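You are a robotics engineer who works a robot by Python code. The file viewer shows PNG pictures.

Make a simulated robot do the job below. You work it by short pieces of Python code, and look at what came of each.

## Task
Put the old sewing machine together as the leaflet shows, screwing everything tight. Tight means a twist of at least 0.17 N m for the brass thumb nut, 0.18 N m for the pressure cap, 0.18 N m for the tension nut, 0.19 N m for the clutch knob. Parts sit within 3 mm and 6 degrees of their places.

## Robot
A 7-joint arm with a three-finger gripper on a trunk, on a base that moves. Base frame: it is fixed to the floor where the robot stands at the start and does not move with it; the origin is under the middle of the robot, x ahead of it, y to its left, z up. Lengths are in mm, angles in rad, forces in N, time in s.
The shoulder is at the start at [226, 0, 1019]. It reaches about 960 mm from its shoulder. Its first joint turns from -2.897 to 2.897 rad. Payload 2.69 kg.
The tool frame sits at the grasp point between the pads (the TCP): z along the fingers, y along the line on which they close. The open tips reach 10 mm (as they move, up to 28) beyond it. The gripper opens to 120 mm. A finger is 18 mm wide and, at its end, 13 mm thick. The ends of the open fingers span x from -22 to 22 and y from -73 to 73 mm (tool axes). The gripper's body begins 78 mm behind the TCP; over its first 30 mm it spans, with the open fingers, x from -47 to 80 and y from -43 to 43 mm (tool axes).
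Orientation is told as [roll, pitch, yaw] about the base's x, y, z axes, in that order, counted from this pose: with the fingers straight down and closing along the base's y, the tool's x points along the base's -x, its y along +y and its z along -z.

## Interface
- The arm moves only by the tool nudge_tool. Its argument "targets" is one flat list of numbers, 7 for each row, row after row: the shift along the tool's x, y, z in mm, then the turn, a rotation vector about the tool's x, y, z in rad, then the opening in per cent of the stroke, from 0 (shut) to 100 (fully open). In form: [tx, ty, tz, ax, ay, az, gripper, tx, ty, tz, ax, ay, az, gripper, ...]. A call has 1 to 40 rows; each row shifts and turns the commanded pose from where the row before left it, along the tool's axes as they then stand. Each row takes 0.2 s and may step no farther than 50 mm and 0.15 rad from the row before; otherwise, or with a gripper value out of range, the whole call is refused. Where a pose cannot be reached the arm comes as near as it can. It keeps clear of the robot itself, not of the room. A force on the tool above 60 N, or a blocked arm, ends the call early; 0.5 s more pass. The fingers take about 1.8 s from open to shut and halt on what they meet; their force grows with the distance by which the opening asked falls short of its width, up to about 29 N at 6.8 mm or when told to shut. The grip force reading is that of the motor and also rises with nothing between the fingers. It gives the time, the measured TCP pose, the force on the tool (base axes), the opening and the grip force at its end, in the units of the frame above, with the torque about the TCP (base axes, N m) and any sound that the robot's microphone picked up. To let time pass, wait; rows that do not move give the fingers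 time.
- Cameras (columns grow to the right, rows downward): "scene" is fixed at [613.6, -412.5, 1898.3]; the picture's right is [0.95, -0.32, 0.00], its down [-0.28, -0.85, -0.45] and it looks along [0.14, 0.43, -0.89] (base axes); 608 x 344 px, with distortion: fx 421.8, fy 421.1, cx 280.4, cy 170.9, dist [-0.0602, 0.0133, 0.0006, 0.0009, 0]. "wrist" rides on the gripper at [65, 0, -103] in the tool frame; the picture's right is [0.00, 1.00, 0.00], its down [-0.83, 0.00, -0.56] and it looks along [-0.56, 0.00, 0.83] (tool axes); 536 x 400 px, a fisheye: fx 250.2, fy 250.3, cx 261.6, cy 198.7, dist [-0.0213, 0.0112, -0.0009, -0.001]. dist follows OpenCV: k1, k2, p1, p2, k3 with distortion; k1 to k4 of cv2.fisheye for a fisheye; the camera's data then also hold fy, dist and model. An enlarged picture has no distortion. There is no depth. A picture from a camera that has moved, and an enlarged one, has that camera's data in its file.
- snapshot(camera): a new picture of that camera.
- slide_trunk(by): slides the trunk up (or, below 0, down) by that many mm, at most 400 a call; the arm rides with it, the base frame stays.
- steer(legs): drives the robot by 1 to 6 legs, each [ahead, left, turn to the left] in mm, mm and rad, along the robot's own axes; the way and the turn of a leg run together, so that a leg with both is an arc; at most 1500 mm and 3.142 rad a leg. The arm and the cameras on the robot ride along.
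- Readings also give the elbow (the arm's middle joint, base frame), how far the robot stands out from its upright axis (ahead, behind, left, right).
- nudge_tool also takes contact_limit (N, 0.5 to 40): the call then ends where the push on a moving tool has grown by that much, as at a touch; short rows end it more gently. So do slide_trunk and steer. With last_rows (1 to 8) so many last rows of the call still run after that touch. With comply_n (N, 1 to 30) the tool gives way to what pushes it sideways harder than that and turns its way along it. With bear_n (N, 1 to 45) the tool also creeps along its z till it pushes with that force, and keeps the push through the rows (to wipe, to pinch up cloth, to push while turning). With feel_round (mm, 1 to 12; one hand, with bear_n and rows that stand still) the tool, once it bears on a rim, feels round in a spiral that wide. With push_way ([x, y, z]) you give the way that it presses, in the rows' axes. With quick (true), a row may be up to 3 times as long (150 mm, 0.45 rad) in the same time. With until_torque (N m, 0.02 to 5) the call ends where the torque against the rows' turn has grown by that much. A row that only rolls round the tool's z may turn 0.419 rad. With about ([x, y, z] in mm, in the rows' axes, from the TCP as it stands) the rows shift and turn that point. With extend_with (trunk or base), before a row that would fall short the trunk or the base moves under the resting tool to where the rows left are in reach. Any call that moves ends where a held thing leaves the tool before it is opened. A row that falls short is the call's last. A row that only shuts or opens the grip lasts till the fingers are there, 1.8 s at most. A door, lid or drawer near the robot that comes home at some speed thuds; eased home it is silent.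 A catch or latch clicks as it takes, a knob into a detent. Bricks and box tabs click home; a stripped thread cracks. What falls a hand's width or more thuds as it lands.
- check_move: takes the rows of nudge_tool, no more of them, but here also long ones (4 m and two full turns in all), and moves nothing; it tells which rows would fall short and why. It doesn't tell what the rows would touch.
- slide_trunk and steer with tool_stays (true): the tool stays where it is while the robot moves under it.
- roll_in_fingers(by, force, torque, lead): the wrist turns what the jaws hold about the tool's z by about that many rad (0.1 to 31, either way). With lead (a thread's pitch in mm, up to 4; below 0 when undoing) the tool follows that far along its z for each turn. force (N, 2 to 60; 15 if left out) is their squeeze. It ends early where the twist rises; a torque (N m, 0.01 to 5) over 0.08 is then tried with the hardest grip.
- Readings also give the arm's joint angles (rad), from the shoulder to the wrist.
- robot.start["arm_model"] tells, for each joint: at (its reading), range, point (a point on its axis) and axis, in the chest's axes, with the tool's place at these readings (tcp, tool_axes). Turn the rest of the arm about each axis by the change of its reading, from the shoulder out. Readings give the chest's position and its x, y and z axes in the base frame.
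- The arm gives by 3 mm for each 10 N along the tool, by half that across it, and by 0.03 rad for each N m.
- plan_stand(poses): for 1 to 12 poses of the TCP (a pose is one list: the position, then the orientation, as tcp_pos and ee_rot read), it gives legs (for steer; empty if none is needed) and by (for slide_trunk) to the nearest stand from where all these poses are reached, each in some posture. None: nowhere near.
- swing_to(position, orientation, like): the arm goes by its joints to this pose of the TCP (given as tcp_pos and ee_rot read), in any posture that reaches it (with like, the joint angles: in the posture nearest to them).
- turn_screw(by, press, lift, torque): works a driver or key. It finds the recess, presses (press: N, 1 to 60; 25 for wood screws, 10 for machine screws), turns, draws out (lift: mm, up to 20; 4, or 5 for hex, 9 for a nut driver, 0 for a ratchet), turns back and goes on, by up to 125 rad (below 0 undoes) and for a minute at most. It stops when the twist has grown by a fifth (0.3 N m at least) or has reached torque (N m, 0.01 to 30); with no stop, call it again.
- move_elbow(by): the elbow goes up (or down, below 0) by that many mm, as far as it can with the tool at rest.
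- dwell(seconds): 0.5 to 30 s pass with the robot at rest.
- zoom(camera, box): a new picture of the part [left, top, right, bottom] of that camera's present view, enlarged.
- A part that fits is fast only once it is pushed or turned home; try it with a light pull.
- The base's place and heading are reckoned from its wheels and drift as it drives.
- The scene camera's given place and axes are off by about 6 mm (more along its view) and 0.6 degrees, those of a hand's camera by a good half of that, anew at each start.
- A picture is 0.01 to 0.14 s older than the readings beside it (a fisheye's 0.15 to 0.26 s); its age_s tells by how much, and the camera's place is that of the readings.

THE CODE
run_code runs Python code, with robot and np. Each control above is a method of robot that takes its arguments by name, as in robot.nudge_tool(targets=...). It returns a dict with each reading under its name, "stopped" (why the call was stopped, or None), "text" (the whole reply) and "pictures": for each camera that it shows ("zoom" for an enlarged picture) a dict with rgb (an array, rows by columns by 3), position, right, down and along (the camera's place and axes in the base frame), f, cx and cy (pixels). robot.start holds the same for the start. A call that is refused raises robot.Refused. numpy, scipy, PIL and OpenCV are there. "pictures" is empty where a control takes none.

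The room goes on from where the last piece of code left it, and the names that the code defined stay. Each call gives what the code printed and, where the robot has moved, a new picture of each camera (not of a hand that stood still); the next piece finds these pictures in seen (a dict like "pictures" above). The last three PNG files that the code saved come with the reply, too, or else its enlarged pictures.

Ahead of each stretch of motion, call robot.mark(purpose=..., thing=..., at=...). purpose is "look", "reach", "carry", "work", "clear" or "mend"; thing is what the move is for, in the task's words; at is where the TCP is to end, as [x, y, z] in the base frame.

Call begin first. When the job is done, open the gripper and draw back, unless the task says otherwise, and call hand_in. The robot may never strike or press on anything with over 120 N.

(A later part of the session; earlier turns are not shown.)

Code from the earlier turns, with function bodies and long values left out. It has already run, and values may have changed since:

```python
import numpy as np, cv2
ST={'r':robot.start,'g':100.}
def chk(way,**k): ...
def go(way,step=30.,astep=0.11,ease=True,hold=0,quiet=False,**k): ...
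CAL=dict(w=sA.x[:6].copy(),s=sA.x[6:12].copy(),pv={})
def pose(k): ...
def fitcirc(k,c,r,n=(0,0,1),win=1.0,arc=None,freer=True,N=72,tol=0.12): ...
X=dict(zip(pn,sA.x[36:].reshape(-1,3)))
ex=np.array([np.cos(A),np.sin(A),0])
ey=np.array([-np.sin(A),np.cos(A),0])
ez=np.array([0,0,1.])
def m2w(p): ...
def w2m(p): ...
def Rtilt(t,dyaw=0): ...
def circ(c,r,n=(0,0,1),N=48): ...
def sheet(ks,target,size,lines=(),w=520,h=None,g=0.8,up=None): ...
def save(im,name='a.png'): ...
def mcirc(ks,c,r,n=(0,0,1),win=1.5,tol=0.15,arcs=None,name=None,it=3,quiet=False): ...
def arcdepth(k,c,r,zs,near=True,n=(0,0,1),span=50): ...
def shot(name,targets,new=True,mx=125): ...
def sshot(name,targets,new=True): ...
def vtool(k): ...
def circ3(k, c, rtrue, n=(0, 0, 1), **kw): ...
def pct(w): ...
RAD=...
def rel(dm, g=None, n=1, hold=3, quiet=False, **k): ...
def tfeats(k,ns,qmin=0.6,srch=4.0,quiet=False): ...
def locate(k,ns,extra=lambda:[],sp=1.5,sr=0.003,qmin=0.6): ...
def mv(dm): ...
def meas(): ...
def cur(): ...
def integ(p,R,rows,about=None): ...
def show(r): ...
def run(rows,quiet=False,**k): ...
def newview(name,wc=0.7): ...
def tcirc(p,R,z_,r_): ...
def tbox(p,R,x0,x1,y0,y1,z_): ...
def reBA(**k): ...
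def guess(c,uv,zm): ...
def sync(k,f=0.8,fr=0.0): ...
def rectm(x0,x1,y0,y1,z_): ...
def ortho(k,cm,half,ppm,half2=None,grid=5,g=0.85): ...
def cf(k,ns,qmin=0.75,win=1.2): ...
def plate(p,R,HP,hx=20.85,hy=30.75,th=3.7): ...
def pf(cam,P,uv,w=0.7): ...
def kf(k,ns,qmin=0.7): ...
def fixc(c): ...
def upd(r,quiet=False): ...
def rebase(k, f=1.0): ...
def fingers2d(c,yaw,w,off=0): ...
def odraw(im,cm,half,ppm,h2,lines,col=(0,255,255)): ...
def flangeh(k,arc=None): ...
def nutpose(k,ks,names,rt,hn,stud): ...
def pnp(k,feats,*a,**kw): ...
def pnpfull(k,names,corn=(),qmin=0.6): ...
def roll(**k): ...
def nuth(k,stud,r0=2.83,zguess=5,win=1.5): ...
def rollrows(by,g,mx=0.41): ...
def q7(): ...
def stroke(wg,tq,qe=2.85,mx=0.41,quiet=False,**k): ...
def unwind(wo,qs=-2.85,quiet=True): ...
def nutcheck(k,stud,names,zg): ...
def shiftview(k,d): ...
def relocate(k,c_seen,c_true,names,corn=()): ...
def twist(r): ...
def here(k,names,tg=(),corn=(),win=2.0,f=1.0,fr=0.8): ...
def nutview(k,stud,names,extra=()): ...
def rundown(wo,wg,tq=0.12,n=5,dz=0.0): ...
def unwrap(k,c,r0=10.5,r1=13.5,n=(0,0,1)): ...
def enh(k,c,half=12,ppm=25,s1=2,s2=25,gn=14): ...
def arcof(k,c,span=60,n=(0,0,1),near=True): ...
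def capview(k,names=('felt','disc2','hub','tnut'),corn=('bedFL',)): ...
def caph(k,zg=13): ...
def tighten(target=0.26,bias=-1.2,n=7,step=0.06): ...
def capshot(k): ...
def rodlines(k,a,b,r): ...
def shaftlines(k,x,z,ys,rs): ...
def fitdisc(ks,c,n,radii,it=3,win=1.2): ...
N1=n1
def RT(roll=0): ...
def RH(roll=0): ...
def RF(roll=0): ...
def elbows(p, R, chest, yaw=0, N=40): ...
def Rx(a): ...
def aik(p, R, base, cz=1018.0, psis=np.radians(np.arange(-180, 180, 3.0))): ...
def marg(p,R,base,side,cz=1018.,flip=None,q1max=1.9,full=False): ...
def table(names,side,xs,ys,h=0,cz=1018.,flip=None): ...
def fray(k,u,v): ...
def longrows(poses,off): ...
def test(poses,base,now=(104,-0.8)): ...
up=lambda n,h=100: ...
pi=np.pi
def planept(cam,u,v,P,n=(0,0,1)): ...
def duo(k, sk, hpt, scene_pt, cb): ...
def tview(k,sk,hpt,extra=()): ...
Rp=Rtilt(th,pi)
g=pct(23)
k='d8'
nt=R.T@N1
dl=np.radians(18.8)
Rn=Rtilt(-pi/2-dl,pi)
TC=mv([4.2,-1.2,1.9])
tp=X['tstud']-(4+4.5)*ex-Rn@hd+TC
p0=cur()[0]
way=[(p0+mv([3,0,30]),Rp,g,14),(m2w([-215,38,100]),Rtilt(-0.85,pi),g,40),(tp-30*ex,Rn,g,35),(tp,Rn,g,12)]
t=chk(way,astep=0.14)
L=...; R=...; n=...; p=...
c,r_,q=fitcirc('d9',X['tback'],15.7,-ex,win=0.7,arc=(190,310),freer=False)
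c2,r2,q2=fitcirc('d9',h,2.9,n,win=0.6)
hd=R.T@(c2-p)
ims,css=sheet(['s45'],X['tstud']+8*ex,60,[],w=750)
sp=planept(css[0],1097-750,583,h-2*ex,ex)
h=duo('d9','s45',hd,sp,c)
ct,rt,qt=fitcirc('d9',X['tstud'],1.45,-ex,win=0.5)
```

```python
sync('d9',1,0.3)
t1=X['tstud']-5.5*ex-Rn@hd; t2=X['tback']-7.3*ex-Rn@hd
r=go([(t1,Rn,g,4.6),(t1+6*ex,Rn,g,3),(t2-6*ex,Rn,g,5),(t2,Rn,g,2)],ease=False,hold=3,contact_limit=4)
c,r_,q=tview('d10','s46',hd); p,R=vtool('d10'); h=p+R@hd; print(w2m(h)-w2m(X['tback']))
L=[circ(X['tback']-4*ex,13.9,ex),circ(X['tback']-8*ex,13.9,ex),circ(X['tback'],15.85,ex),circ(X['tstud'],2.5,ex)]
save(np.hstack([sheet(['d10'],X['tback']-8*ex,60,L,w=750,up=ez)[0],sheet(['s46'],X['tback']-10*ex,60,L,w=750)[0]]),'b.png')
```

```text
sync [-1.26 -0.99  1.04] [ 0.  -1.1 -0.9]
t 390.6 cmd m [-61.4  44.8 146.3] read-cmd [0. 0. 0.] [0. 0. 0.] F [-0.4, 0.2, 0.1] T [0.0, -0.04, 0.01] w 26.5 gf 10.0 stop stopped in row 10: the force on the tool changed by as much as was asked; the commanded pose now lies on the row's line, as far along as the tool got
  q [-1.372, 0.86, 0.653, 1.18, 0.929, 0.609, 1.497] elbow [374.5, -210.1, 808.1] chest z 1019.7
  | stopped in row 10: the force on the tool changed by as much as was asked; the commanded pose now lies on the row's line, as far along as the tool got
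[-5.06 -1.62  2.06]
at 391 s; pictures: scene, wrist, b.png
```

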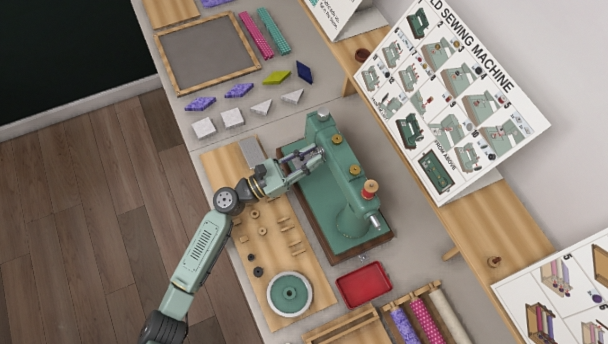

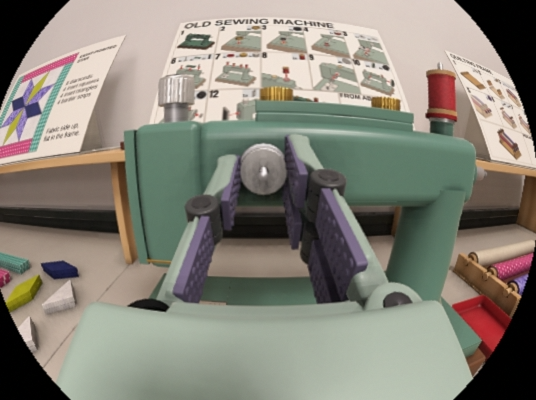

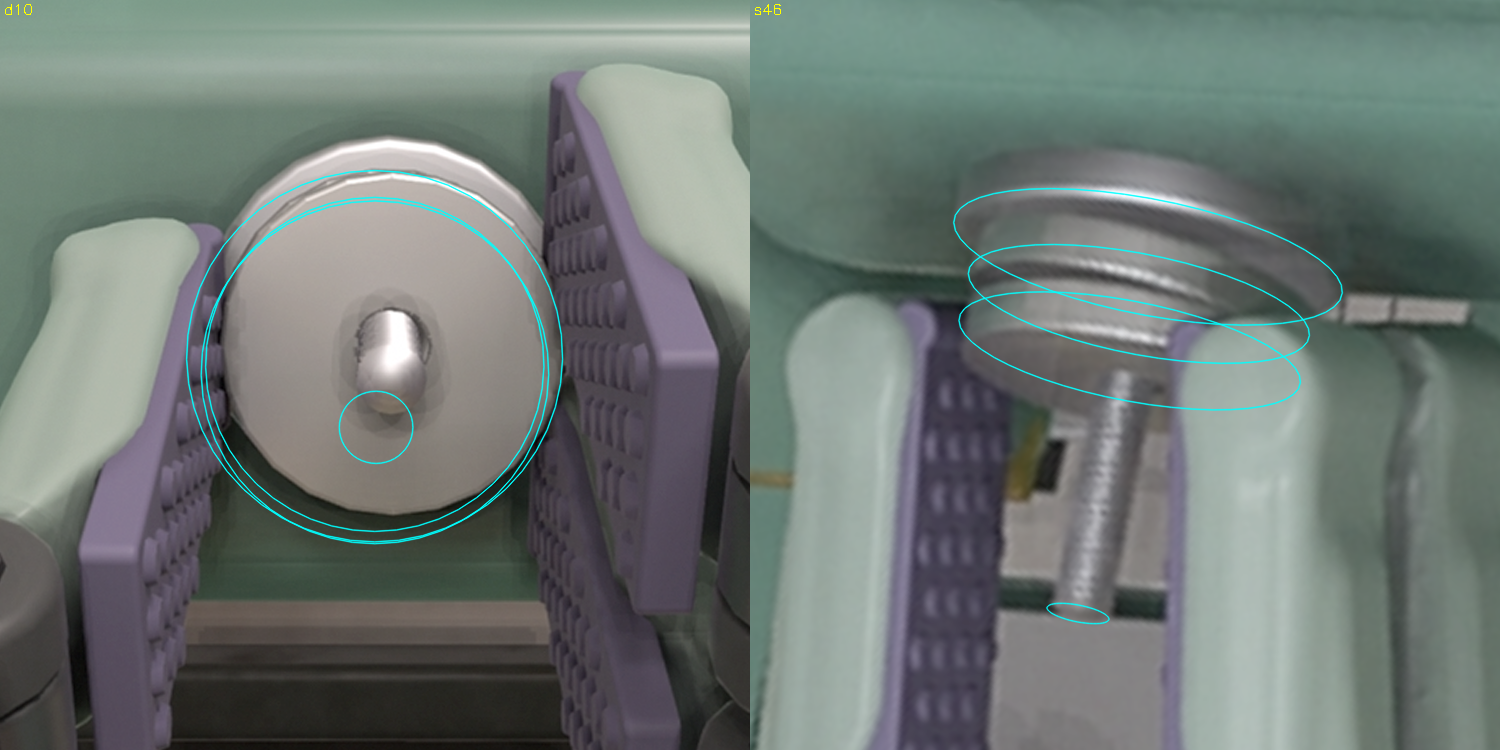

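```python
shiftview('d10',X['tback']-10.0*ex-h); sync('d10',1,0)
r=rel([2.2,0,0],n=1,hold=3)
sshot('s47',[X['tstud']+20*ex]); L=[circ(X['tback']-4*ex,13.9,ex),circ(X['tback']-8*ex,13.9,ex),circ(X['tback'],15.85,ex)]
save(np.hstack([sheet(['s47'],X['tback']-6*ex,44,L,w=750,h=500)[0],sheet(['s47'],X['tback']-6*ex,44,[],w=750,h=500)[0]]),'a.png')
```

```text
sync [-4.94  1.62 -2.06] [-0.  0.  0.]
t 391.5 cmd m [-64.1  46.5 144.2] read-cmd [ 3.1 -2.4  0.7] [-1. -2.  2.] F [-3.2, 0.2, -0.1] T [0.01, 0.03, 0.05] w 26.5 gf 11.0 stop None
  q [-1.368, 0.86, 0.651, 1.176, 0.929, 0.607, 1.501] elbow [375.8, -211.4, 808.9] chest z 1019.7
  | mean force: [-3.4, -0.92, -0.32]
at 392 s; pictures: scene, wrist, a.png
```

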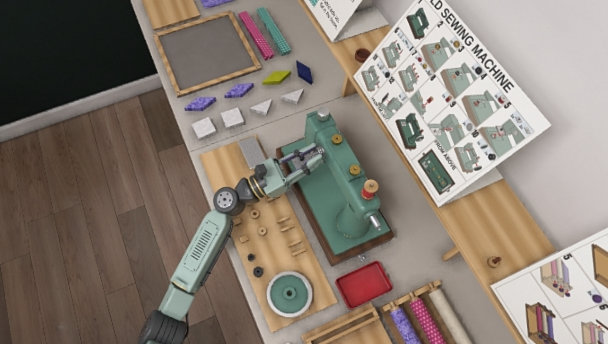

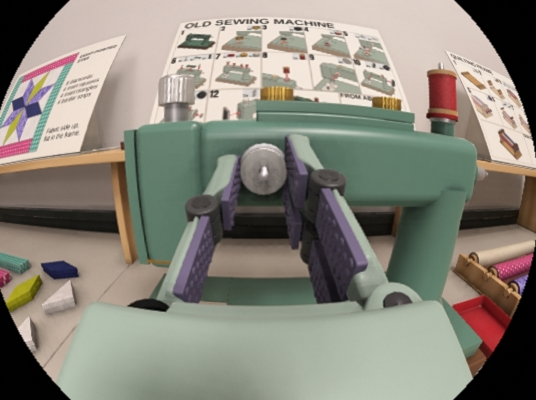

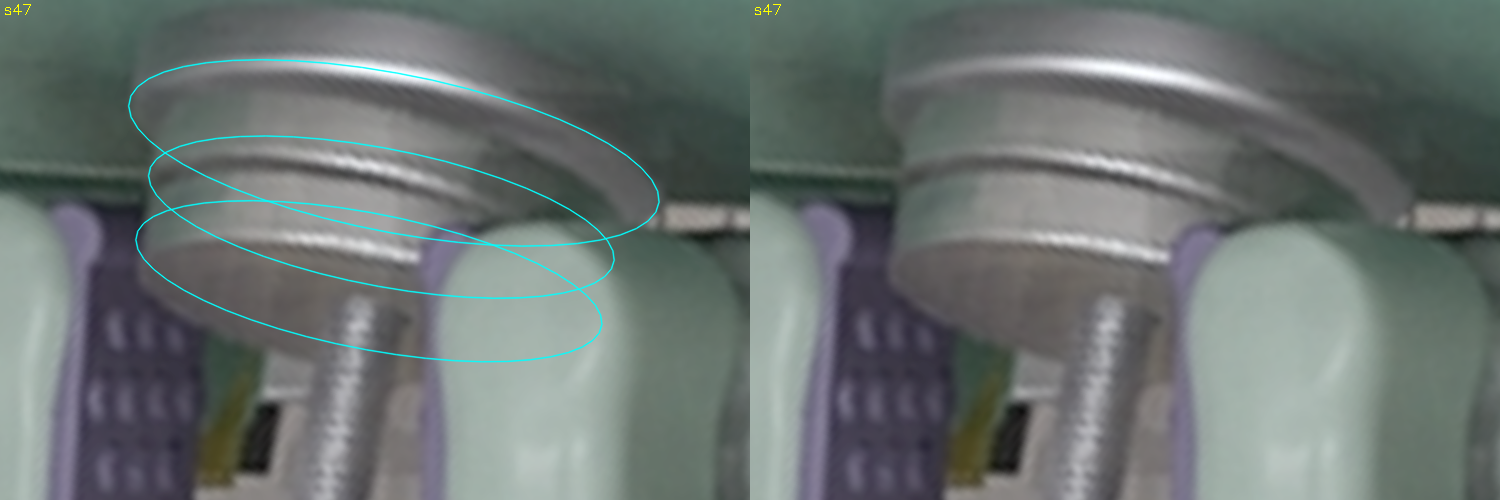

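```python
ST['cmd']=(cur()[0]-0.6*ex,cur()[1])
g=pct(34); p0=cur()[0]; Rp=Rtilt(0,pi); hs=np.array([-0.3,0.9,21.5]); tps=X['tspring']-Rp@hs; hov=tps+26*ez-TC
way=[(p0-46*ex,None,g,18),(m2w([-205,-5,112]),Rtilt(-0.85,pi),pct(25),40),(hov+28*ez,Rp,pct(25),35),(hov,Rp,pct(25),18)]
t=chk(way,astep=0.14)
if 'every row' in t:
    robot.mark(purpose='clear',thing='second tension disc',at=[float(v) for v in p0-46*ex])
    r=run([[0,0,0,0,0,0,g]],quiet=True)
    robot.mark(purpose='reach',thing='tension spring',at=[float(v) for v in tps])
    r=go(way,astep=0.14,hold=3); ST['cmd']=(cur()[0]+TC,cur()[1])
    k='g4'; names=['tspring','tspringO','tnut','hub','hubO','hold2','hold1']
    shot(k,[(X['tspring'],45),(X['tnut'],50),(X['hub'],60),(X['hold1'],40),(X['hold2'],40)]); sshot('s48',[X['tstud']+20*ex])
    c,r_,q=fitcirc(k,X['hold2'],3.56,win=2.5,tol=0.2); print(w2m(c),r_,q); relocate(k,c,X['hold2'],names); sync(k,1,0.8)
    L=[circ(X['tback']-4*ex,13.9,ex),circ(X['tback']-8*ex,13.9,ex),circ(X['tback'],15.85,ex)]+[circ(X[n],RAD[n]) for n in names]
    save(np.hstack([sheet([k],X['tspring'],60,L,w=600)[0],sheet(['s48'],X['tback']-6*ex,44,L,w=750,h=600)[0]]),'b.png')
```

```text
every row is in reach
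t 396.6 cmd m [-287.6  -78.9    2.4] read-cmd [ 5.1 -1.   0.2] [-4.  0. -4.] F [-0.9, 0.1, -0.8] T [0.01, 0.0, -0.01] w 26.0 gf 0.1 stop None
  q [-1.717, 1.73, 1.618, 1.681, 1.414, 1.508, -0.049] elbow [278.6, -135.8, 1077.0] chest z 1021.5
  | mean force: [-0.07, 0.05, 0.05]
[-226.43  -25.93  -43.01] 3.565550596925111 0.9722222222222222
g4 [('tspring', 0.94), ('tspringO', 0.75), ('tnut', 0.64), ('hub', 1.0), ('hubO', 1.0), ('hold2', 0.99), ('hold1', 1.0)] TCP [-283.98  -79.42    4.46] sd [0.09 0.09 0.17] maxres 2.5
sync [-0.61  0.7   0.11] [ 0.1 -6.4 -1.4]
at 397 s; pictures: scene, wrist, b.png
```

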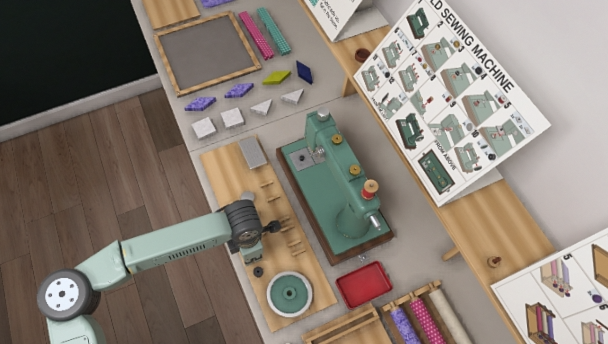

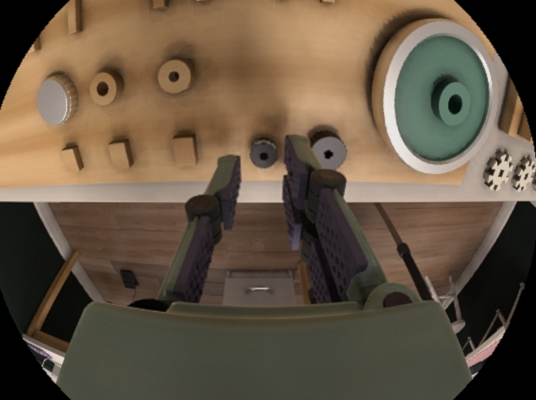

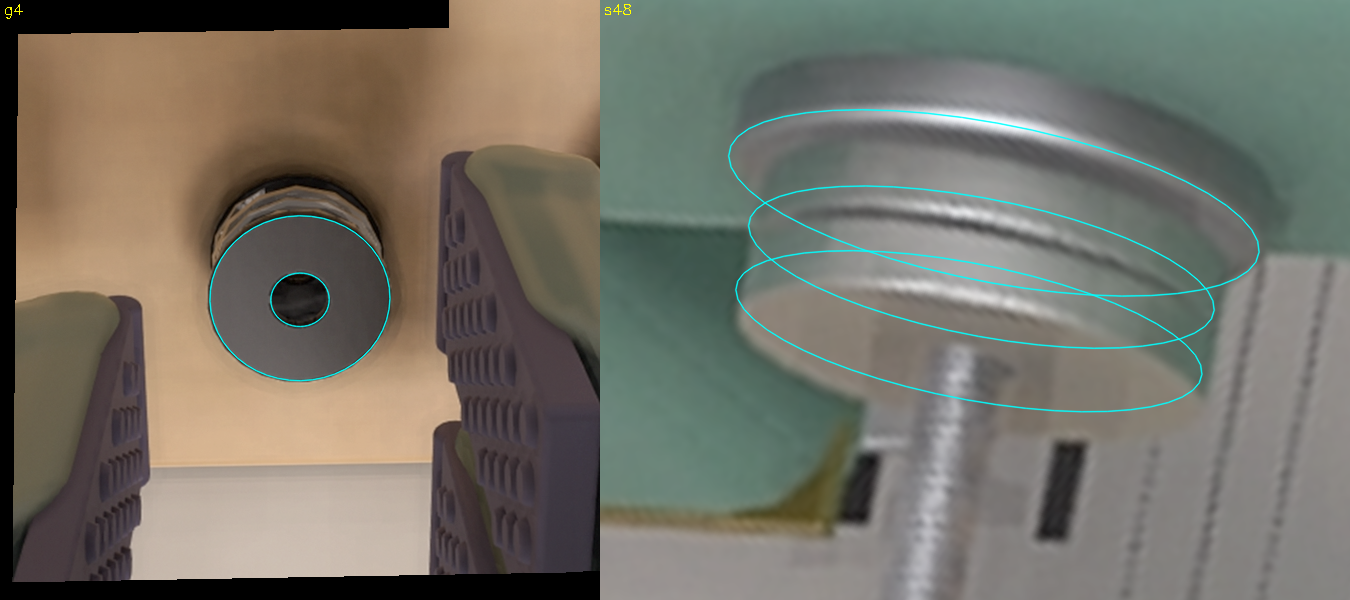

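```python
g=ST['g']
r=go([(tps+12*ez,Rp,g,12),(tps,Rp,g,7)],hold=3,quiet=True)
k='g5'; shot(k,[(X['tspring'],45),(X['hub'],140),(X['hold1'],40),(X['hold2'],40)]); names=['tspring','tspringO','hub','hubO','hold2','hold1']
c,r_,q=fitcirc(k,X['hold2'],3.56,win=2.0,tol=0.2); relocate(k,c,X['hold2'],names); sync(k,1,0.7); p,R=vtool(k); e=R.T@(X['tspring']-p); print(e)
if abs(e[0])<1.5 and abs(e[1]-0.9)<1.5:
    g=pct(13); r=run([[0,0,0,0,0,0,g]]*2)
    k='g6'; shot(k,[(X['tspring'],45)]); CAL['pv'][k]=CAL['pv']['g5'].copy(); p,R=vtool(k)
    c,q=circ3(k,X['tspring'],9.0,win=1.2); c2,r2,q2=fitcirc(k,X['tspring'],2.92,win=1.2); print(R.T@(c-p),q,R.T@(c2-p),r2,q2)
    save(sheet([k],X['tspring'],45,[circ(c2,9),circ(c2-10.9*ez,9)],w=700)[0],'a.png')
```

```text
g5 [('tspring', 0.96), ('tspringO', 0.71), ('hub', 1.0), ('hubO', 1.0), ('hold2', 0.97), ('hold1', 1.0)] TCP [-283.17  -80.47  -21.46] sd [0.05 0.07 0.15] maxres 1.9
sync [ 0.2  -0.34  0.2 ] [ 3.3  4.1 -1.5]
[-0.42  0.64 21.7 ]
t 399.3 cmd m [-283.2  -80.5  -21.5] read-cmd [ 1.6 -1.2 -0. ] [-3.  8. -3.] F [-0.3, 0.7, -0.6] T [0.01, 0.01, 0.0] w 16.8 gf 11.3 stop None
  q [-1.707, 1.702, 1.658, 1.684, 1.45, 1.48, -0.059] elbow [283.3, -135.6, 1063.7] chest z 1021.5
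  | mean force: [-0.1, 0.07, 0.12]
[ 2.17  1.11 17.37] 0.4861111111111111 [-0.43  1.1  21.69] 3.0233710724402276 0.9166666666666666
at 399 s; pictures: scene, wrist, a.png
```

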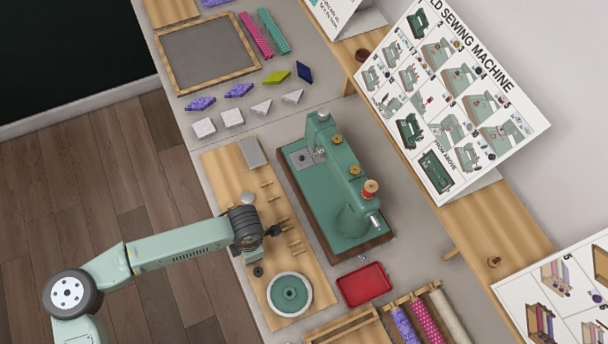

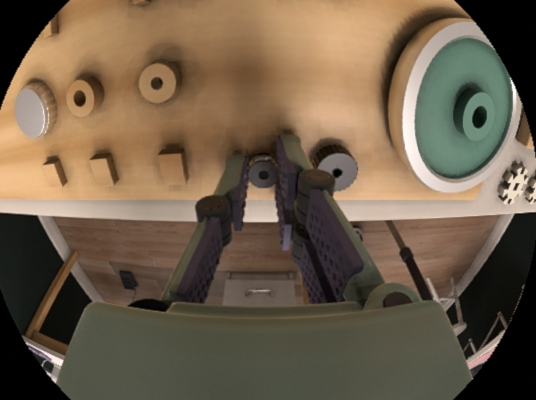

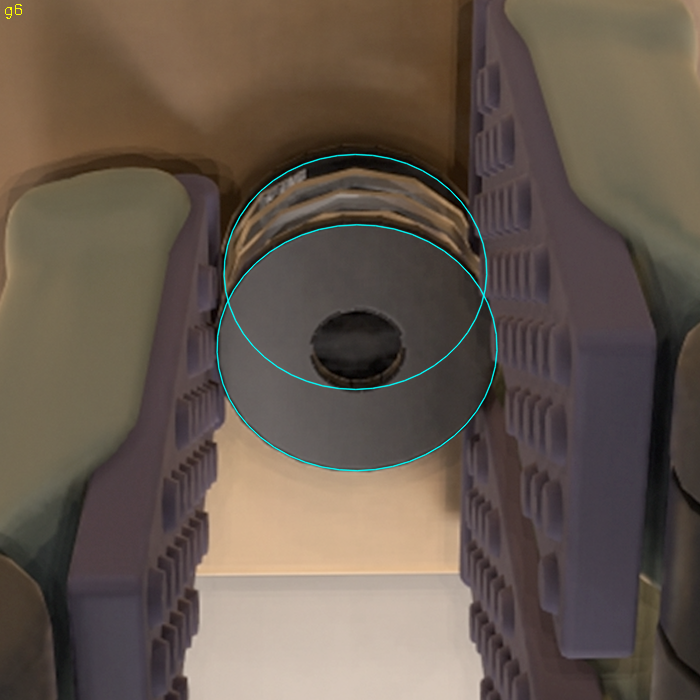

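```python
hd=np.array([-0.43,1.1,21.7]); Rn=RT(pi); TC=mv([4.8,-1.3,1.9]); tp=X['tstud']-(10.9+4)*ex-Rn@hd+TC; p0=cur()[0]
way=[(p0+mv([0,0,30]),Rp,g,16),(m2w([-225,-10,115]),Rtilt(-0.85,pi),g,40),(tp-30*ex,Rn,g,35),(tp,Rn,g,12)]
t=chk(way,astep=0.14)
if 'every row' in t:
    robot.mark(purpose='carry',thing='tension spring',at=[float(v) for v in X['tback']-19*ex-Rn@hd])
    r=go(way,astep=0.14,hold=3); ST['cmd']=(cur()[0]-TC,cur()[1])
    c,r_,q=tview('g7','s49',hd); p,R=vtool('g7'); h=p+R@hd
    L=[circ(h,9,ex),circ(h,2.92,ex),circ(h+10.9*ex,9,ex),circ(X['tback'],15.85,ex),circ(X['tback']-9.3*ex,13.9,ex),circ(X['tstud'],1.45,ex)]
    save(np.hstack([sheet(['g7'],X['tstud']+5*ex,50,L,w=750,up=ez)[0],sheet(['s49'],X['tstud']+4*ex,60,L,w=750)[0]]),'b.png')
```

```text
every row is in reach
t 403.4 cmd m [-94.3  44.9 154.9] read-cmd [ 3.   1.2 -1.6] [-4.  7. -2.] F [-0.2, -0.1, -0.2] T [0.01, 0.02, 0.0] w 16.8 gf 10.1 stop None
  q [-1.655, 1.08, 1.03, 1.377, 1.29, 0.565, 0.827] elbow [298.9, -164.2, 865.3] chest z 1019.3
  | mean force: [0.1, 0.4, -0.02]
at 403 s; pictures: scene, wrist, b.png
```

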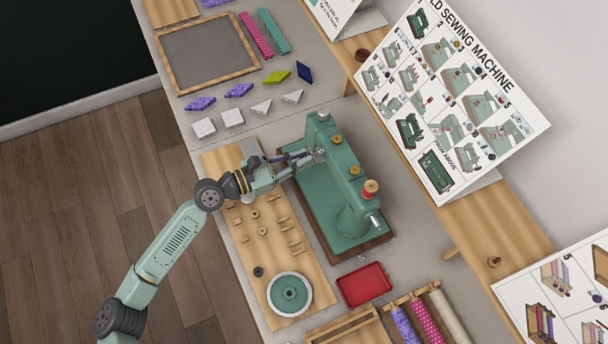

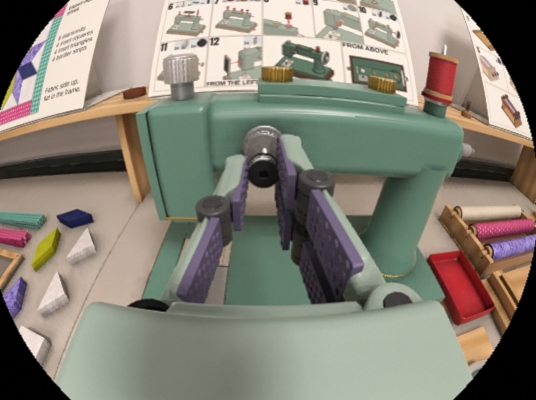

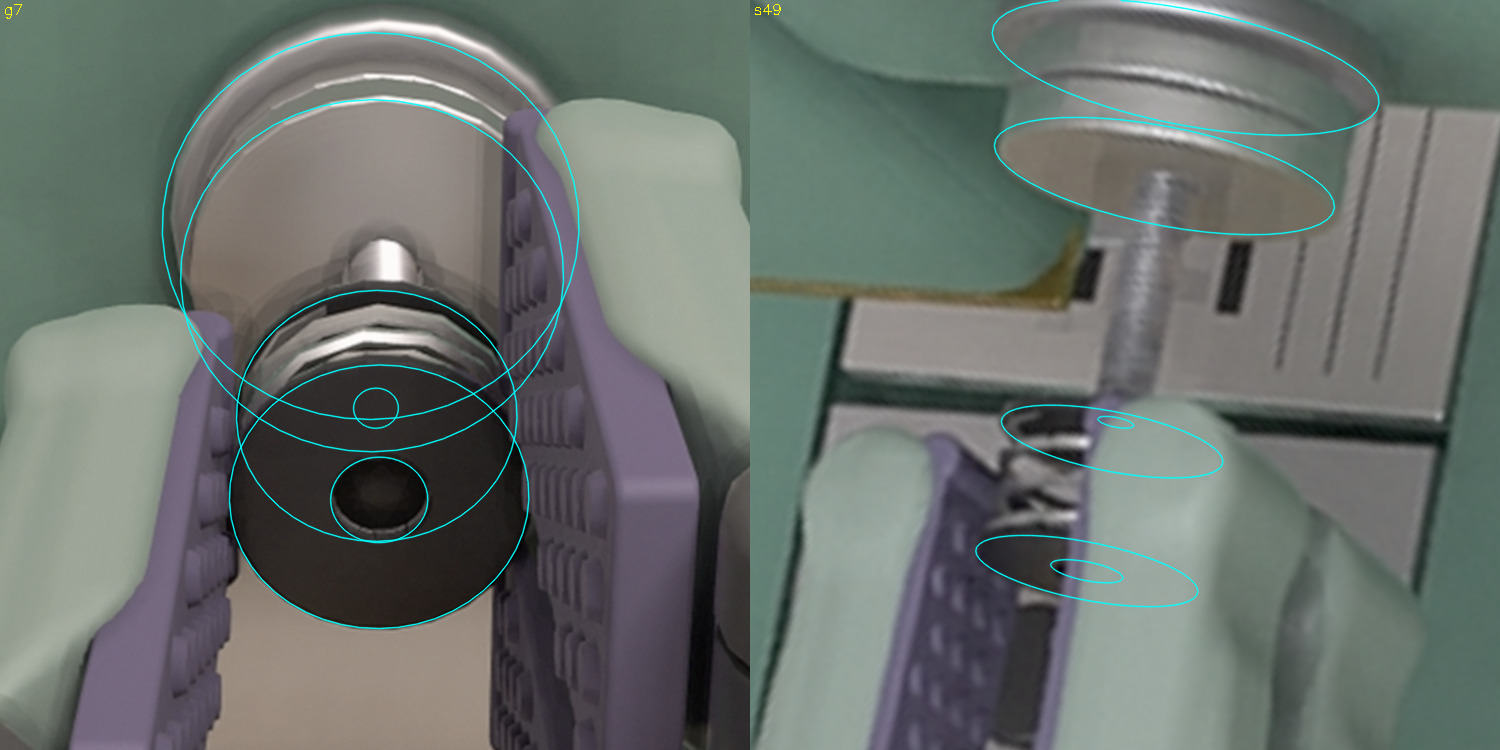

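```python
c,r_,q=fitcirc('g7',X['tback']+mv([0,-0.6,0.6]),15.85,-ex,win=0.7,arc=(175,320),freer=False); print(w2m(c),r_,q)
c3,r3,q3=fitcirc('g7',X['tback']+mv([-9.3,-0.6,0.2]),13.9,-ex,win=0.7,arc=(175,320),freer=False); print(w2m(c3),q3)
ims,css=sheet(['s49'],X['tstud']+4*ex,60,[],w=750); sp=planept(css[0],1094-750,572,h,ex)
h=duo('g7','s49',hd,sp,c); print('spring face - stud tip',w2m(h)-w2m(X['tstud'])); p,R=vtool('g7'); print([R[:,2]@v for v in (ex,ey,ez)])
L=[circ(h,9,ex),circ(h,2.92,ex),circ(h+10.9*ex,9,ex),circ(X['tback'],15.85,ex),circ(X['tback']+mv([-9.3,0,-0.33]),13.9,ex),circ(X['tstud'],1.45,ex)]+rodlines('g7',X['tstud'],X['tback'],2.5)
save(np.hstack([sheet(['g7'],X['tstud']+5*ex,50,L,w=750,up=ez)[0],sheet(['s49'],X['tstud']+0*ex,44,L[:-2],w=750)[0]]),'a.png')
```

```text
[-32.3   44.28 153.3 ] 15.850063319306315 0.7083333333333334
[-41.6   44.38 152.71] 0.8611111111111112
shift [ 0.52  0.64 -1.11] res 2.4
spring face - stud tip [-12.04   0.61  -1.05]
[np.float64(0.999997183998259), np.float64(-0.0006031050447978131), np.float64(-0.002295269016333762)]
at 403 s; pictures: a.png
```

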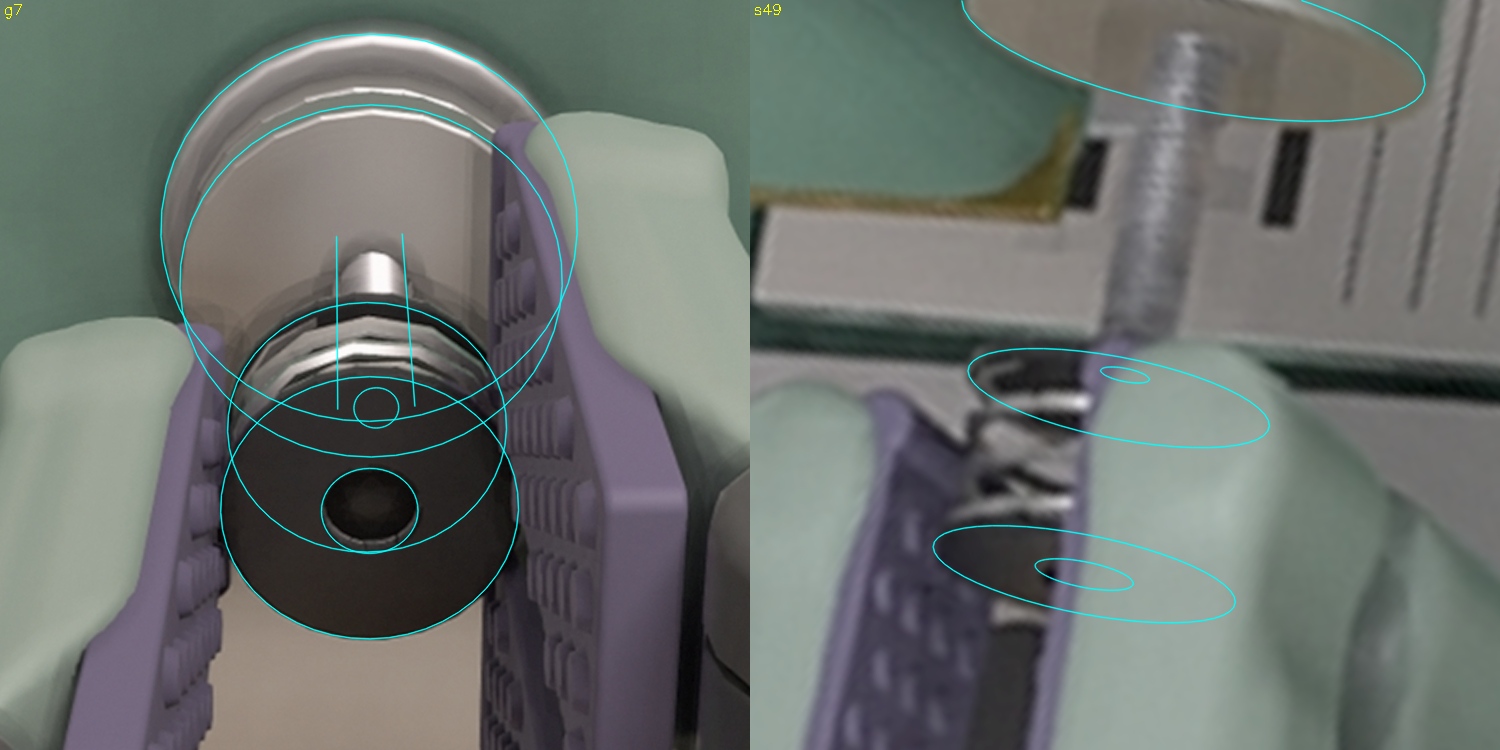

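```python
sync('g7',1,0.3)
t1=X['tstud']-11.0*ex-Rn@hd; t2=X['tback']-18.0*ex-Rn@hd
r=go([(t1,Rn,g,1.8),(t1+5*ex,Rn,g,2.5),(t2-5*ex,Rn,g,4.5),(t2,Rn,g,1.8)],ease=False,hold=3,contact_limit=4)
c,r_,q=tview('g8','s50',hd); p,R=vtool('g8'); h=p+R@hd; print(w2m(h)-w2m(X['tback']))
L=[circ(X['tback']-4*ex,13.9,ex),circ(X['tback']-8*ex,13.9,ex),circ(X['tback']-18.9*ex,9,ex),circ(X['tback'],15.85,ex),circ(X['tstud'],2.5,ex)]
save(np.hstack([sheet(['g8'],X['tback']-14*ex,50,[],w=750,up=ez)[0],sheet(['s50'],X['tback']-13*ex,50,L,w=750)[0]]),'b.png')
```

```text
sync [ 2.86  0.62 -1.  ] [-1.3  2.2 -0.6]
t 405.9 cmd m [-69.8  45.2 154.7] read-cmd [0. 0. 0.] [0. 0. 0.] F [-0.9, -0.6, -0.4] T [-0.01, 0.03, 0.0] w 16.8 gf 11.3 stop stopped in row 10: the force on the tool changed by as much as was asked; the commanded pose now lies on the row's line, as far along as the tool got
  q [-1.595, 1.1, 1.018, 1.318, 1.283, 0.552, 0.843] elbow [319.1, -162.8, 873.4] chest z 1019.3
  | stopped in row 10: the force on the tool changed by as much as was asked; the commanded pose now lies on the row's line, as far along as the tool got
[-15.78  -0.98   1.58]
at 406 s; pictures: scene, wrist, b.png
```

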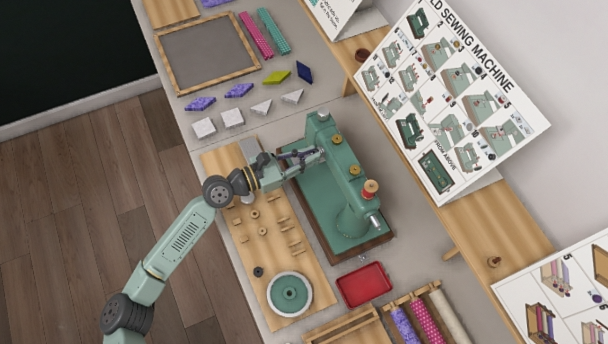

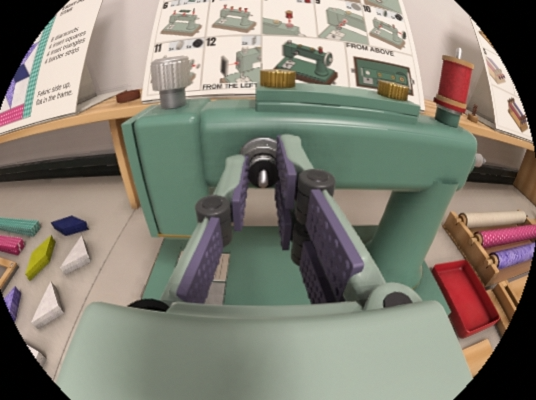

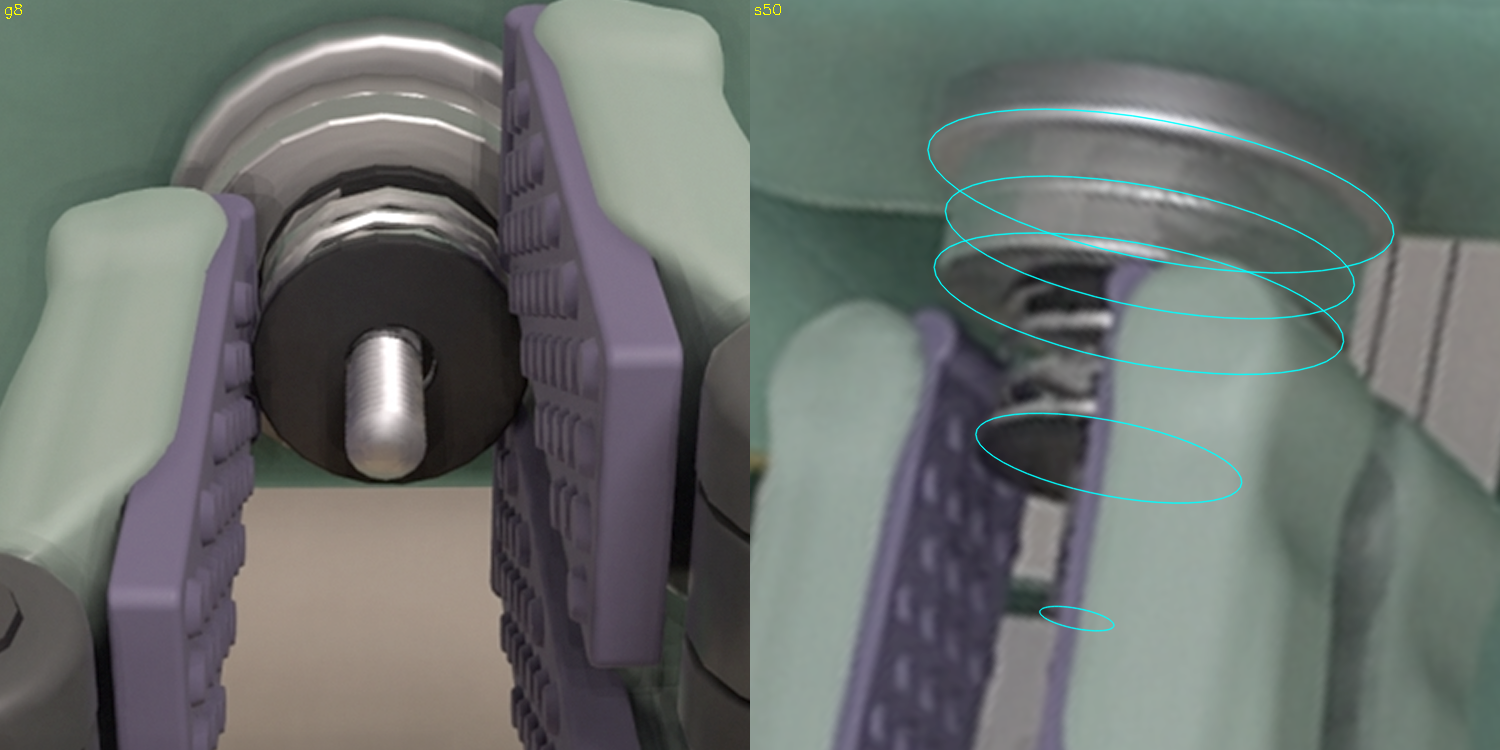

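```python
shiftview('g8',X['tback']-19.4*ex-h); sync('g8',1,0)
for kk in ('g5','d1','m3'): print(kk,'hub foot',arcdepth(kk,X['hub'],15.92,(-16,-4)))
c,r_=mcirc(['g5','d1','m3'],X['hub']-8*ez,52,win=2.5,tol=0.25); ri=(c,r_)
c,r_=mcirc(['g5','d1','m3'],X['hub']-8*ez,59,win=2.0,tol=0.25); ro=(c,r_)
L=[circ(*ri),circ(*ro),circ(X['hub'],15.92),circ(m2w([-230.3,-211.9,-54]),60)]
a=np.hstack([sheet([kk],X['hub']-10*ez,140,L,w=560)[0] for kk in ('g5','d1','m3')])
shot('g8',[(m2w([200,-330,150]),300)],new=False); sshot('s50',[m2w([150,-300,150]),m2w([150,-400,150])],new=False)
save(a,'a.png')
z=robot.zoom(camera='scene',box=[380,180,560,330])['pictures']['zoom']; save(z['rgb'],'b.png'); ZS=z
z=robot.zoom(camera='wrist',box=[400,60,536,300])['pictures']['zoom']; save(z['rgb'],'c.png'); ZW=z
```

```text
sync [-3.62  0.98 -1.58] [ 0. -0.  0.]
g5 hub foot [(-9.9, 5.4), (-12.15, 1.2), (-11.4, 1.1)]
d1 hub foot [(-10.0, 4.3), (-11.9, 1.0), (-11.1, 1.0)]
m3 hub foot [(-10.05, 2.0), (-13.6, 1.3), (-12.3, 1.3)]
None m [-230.25 -211.85  -32.97] r 49.76 [('g5', np.float64(49.7), np.float64(0.92), np.float64(0.06)), ('d1', np.float64(49.76), np.float64(1.0), np.float64(0.05)), ('m3', np.float64(49.82), np.float64(0.99), np.float64(0.03))]
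None m [-230.23 -211.79  -32.98] r 57.79 [('g5', np.float64(57.68), np.float64(0.96), np.float64(0.11)), ('d1', np.float64(57.79), np.float64(1.0), np.float64(0.14)), ('m3', np.float64(57.9), np.float64(1.0), np.float64(0.14))]
at 406 s; pictures: a.png, b.png, c.png
```

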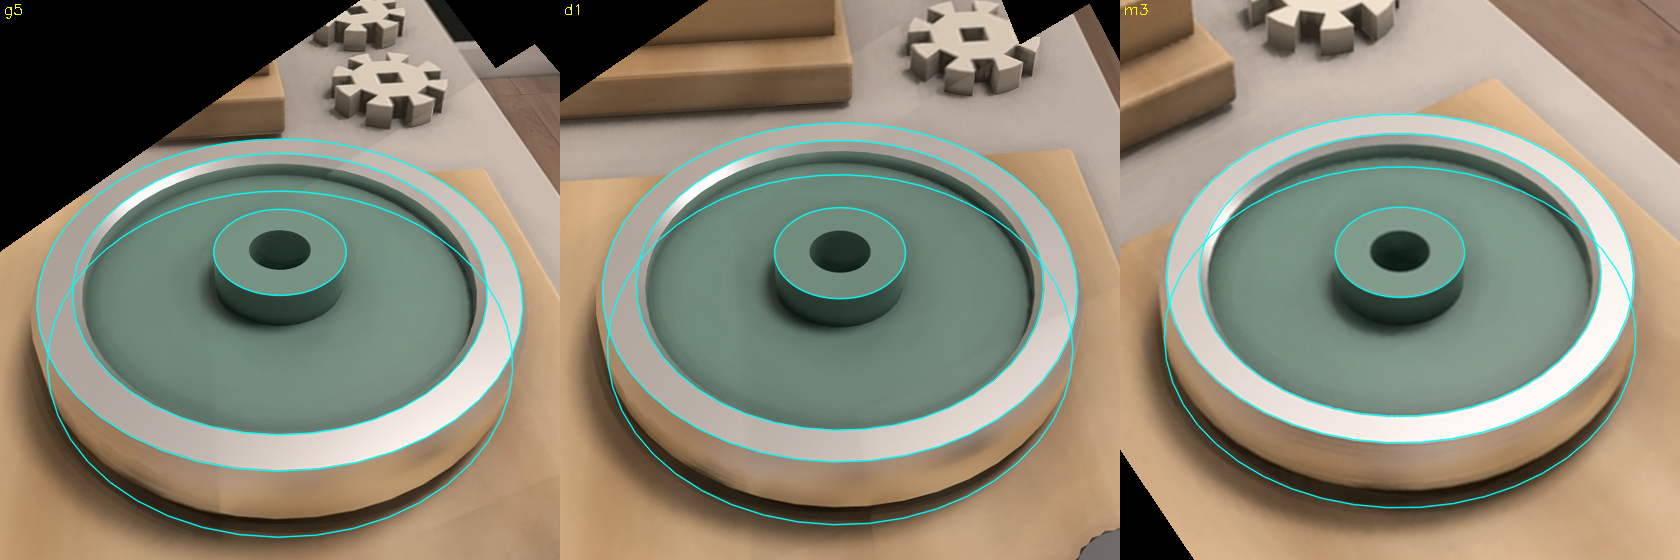

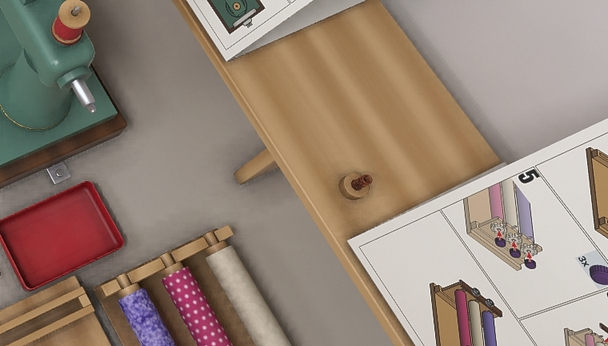

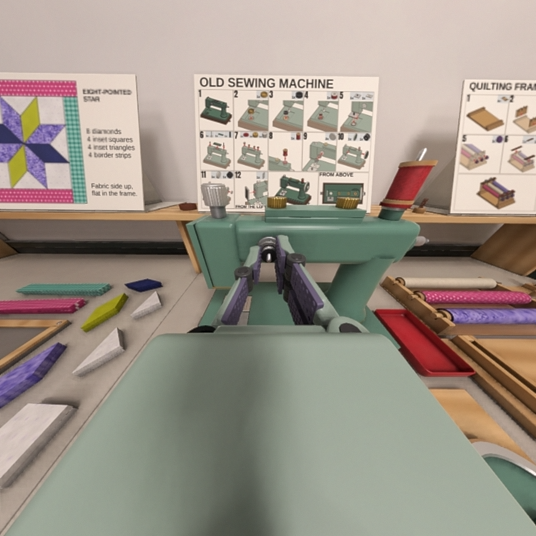

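```python
def zray(z,u,v):
    d=np.array(z['along'])+np.array(z['right'])*(u-z['cx'])/z['f']+np.array(z['down'])*(v-z['cy'])/z['f']; return np.array(z['position']),d/np.linalg.norm(d)
def tri2(a,b):
    A_=np.zeros((3,3)); b_=np.zeros(3)
    for o,d in (a,b): M=np.eye(3)-np.outer(d,d); A_+=M; b_+=M@o
    x=np.linalg.solve(A_,b_); return x,np.linalg.norm(np.cross(x-a[0],a[1]))
ow,dw=zray(ZW,450,213); ow=pose('g8')[0]
x,e=tri2(zray(ZS,347,240),(ow,dw)); print('leaflet corner',w2m(x),e)
x,e=tri2(zray(ZS,222,229),(ow,zray(ZW,388,277)[1])); print('roll stand corner',w2m(x),e)
```

```text
leaflet corner [ 151.41 -401.53  163.84] 3.9275435104949383
roll stand corner [ 128.4  -335.05  -21.85] 6.118159016106448
at 406 s; pictures: none, as the robot has not moved
```

```python
X['rimI']=X['rimO']=m2w([-230.25,-211.85,-32.97]); RAD['rimI']=49.76; RAD['rimO']=57.8
g=pct(25); p0=cur()[0]; Rp=Rtilt(0,pi); hw=np.array([-0.3,0.9,20.4]); tpw=X['hub']-Rp@hw; hov=tpw+24*ez-TC
way=[(p0-32*ex,None,g,16),(m2w([-185,-45,125]),Rtilt(-0.9,pi),pct(42),40),(hov+35*ez+mv([0,20,0]),Rp,pct(42),38),(hov,Rp,pct(42),20)]
t=chk(way,astep=0.14)
if 'every row' in t:
    robot.mark(purpose='clear',thing='tension spring',at=[float(v) for v in p0-32*ex])
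    r=run([[0,0,0,0,0,0,g]],quiet=True)
    robot.mark(purpose='reach',thing='handwheel',at=[float(v) for v in tpw])
    r=go(way,astep=0.14,hold=3); ST['cmd']=(cur()[0]+TC,cur()[1])
    k='h1'; names=['hub','hubO','rimI','tnut','hold2','hold1']
    shot(k,[(X['hub'],135),(X['tnut'],50),(X['hold1'],40),(X['hold2'],40)]); sshot('s51',[X['tstud']+15*ex])
    c,r_,q=fitcirc(k,X['hub'],7.43,win=3,tol=0.2); print(w2m(c),r_,q); relocate(k,c,X['hub'],names); sync(k,1,0.8)
    L=[circ(X['tback']-4*ex,13.9,ex),circ(X['tback']-8*ex,13.9,ex),circ(X['tback']-18.9*ex,9,ex),circ(X['tback'],15.85,ex)]+[circ(X[n],RAD[n]) for n in names]
    save(np.hstack([sheet([k],X['hub'],130,L,w=600)[0],sheet(['s51'],X['tback']-14*ex,54,L,w=750,h=600)[0]]),'b.png')
```

```text
every row is in reach
t 410.6 cmd m [-234.8 -209.7   14.5] read-cmd [ 3.  -0.5  1.6] [-1. -0. -1.] F [0.4, -0.7, 0.3] T [-0.02, 0.03, -0.02] w 42.5 gf 0.0 stop None
  q [-1.529, 1.789, 1.611, 1.827, 1.367, 1.478, -0.382] elbow [347.4, -144.2, 1094.3] chest z 1019.3
  | mean force: [0.38, -0.14, 0.07]
[-228.99 -212.47  -28.  ] 7.473667832879319 1.0
h1 [('hub', 1.0), ('hubO', 1.0), ('rimI', 0.92), ('tnut', 0.92), ('hold2', 1.0), ('hold1', 1.0)] TCP [-232.28 -210.31   15.28] sd [0.1  0.06 0.13] maxres 0.8
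sync [-2.31  0.71 -1.12] [ 1.1 -0.2 -0.1]
at 411 s; pictures: scene, wrist, b.png
```

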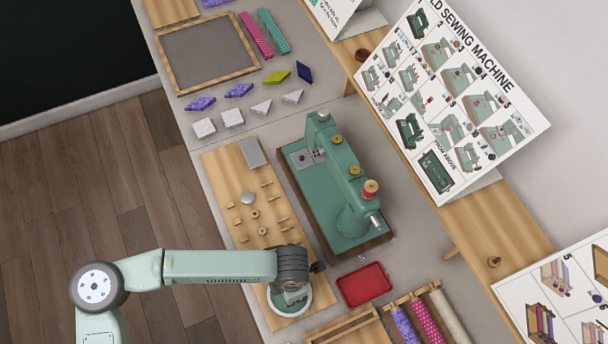

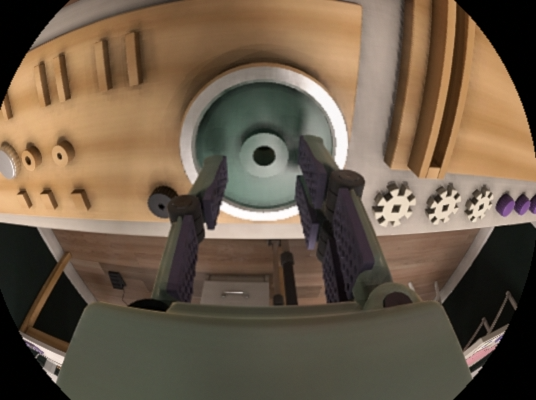

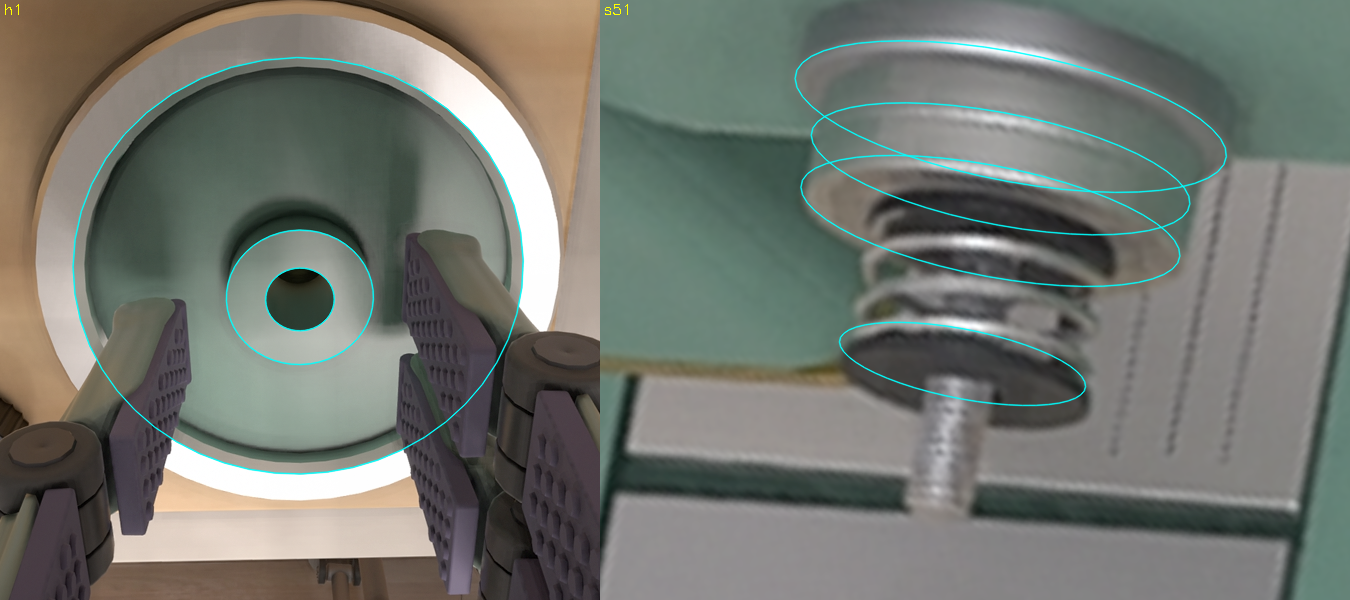

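```python
g=ST['g']
r=go([(tpw+10*ez,Rp,g,5),(tpw,Rp,g,3)],ease=False,hold=3,contact_limit=4)
k='h2'; names=['hub','hubO','rimI','hold2','hold1']
shot(k,[(X['hub'],125),(X['hold1'],40),(X['hold2'],40)])
c,r_,q=fitcirc(k,X['hub'],7.43,win=2,tol=0.2); relocate(k,c,X['hub'],names); sync(k,1,0.7); p,R=vtool(k); e=R.T@(X['hub']-p); print(e,R[:,2])
if abs(e[0]+0.3)<1.3 and abs(e[1]-0.9)<1.3 and e[2]<21.5:
    g=0; r=run([[0,0,0,0,0,0,g]]*2)
    robot.mark(purpose='carry',thing='handwheel',at=[float(v) for v in X['collar']-46.4*ey])
    r=rel([0,0,25],n=3,hold=3)
    k='h3'; shot(k,[(X['hub']+25*ez,125),(X['hold1'],40),(X['hold2'],40)]); p,R=vtool(k)
    for n,rr,dz in (('hubO',15.92,0),('rimI',49.76,4.97)):
        c,q=circ3(k,p+R@(hw+[0,0,dz]),rr,win=1.2,tol=0.15); print(n,R.T@(c-p),q)
```

```text
t 412.6 cmd m [-230.  -211.    -7.6] read-cmd [ 1.9 -0.9  1.1] [-2. -1. -1.] F [0.6, 0.7, -0.7] T [0.0, -0.01, 0.03] w 42.5 gf 0.0 stop None
  q [-1.515, 1.761, 1.649, 1.827, 1.403, 1.447, -0.389] elbow [350.7, -142.2, 1085.4] chest z 1019.3
  | mean force: [-0.12, -0.11, 0.03]
h2 [('hub', 1.0), ('hubO', 1.0), ('rimI', 0.96), ('hold2', 1.0), ('hold1', 1.0)] TCP [-229.43 -211.45   -7.87] sd [0.08 0.06 0.11] maxres 0.9
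sync [ 0.54 -0.43 -0.27] [-0.  -0.  -0.5]
[-0.84  0.47 20.13] [ 0. -0. -1.]
t 413.8 cmd m [-229.4 -211.5   -7.9] read-cmd [ 1.3 -0.1  1.5] [-1. -1. -1.] F [-0.2, 1.4, -0.9] T [0.04, -0.01, -0.02] w 30.7 gf 28.7 stop None
  q [-1.515, 1.761, 1.649, 1.827, 1.403, 1.449, -0.389] elbow [350.7, -142.2, 1085.4] chest z 1019.3
  | mean force: [0.05, 0.65, -0.21]
t 415.1 cmd m [-229.4 -211.5   17.1] read-cmd [ 1.4 -0.7  0. ] [-2.  2.  1.] F [0.3, 0.0, -6.7] T [0.04, -0.01, -0.02] w 30.7 gf 28.8 stop None
  q [-1.52, 1.792, 1.609, 1.82, 1.363, 1.478, -0.382] elbow [350.9, -143.4, 1095.7] chest z 1019.2
  | mean force: [0.35, -0.04, -7.31]
hubO [-0.15  1.22 20.31] 0.8888888888888888
rimI [-0.26  1.04 25.12] 0.7777777777777778
at 415 s; pictures: scene, wrist, 1424_zoom.png, 1425_zoom.png, 1426_zoom.png
```

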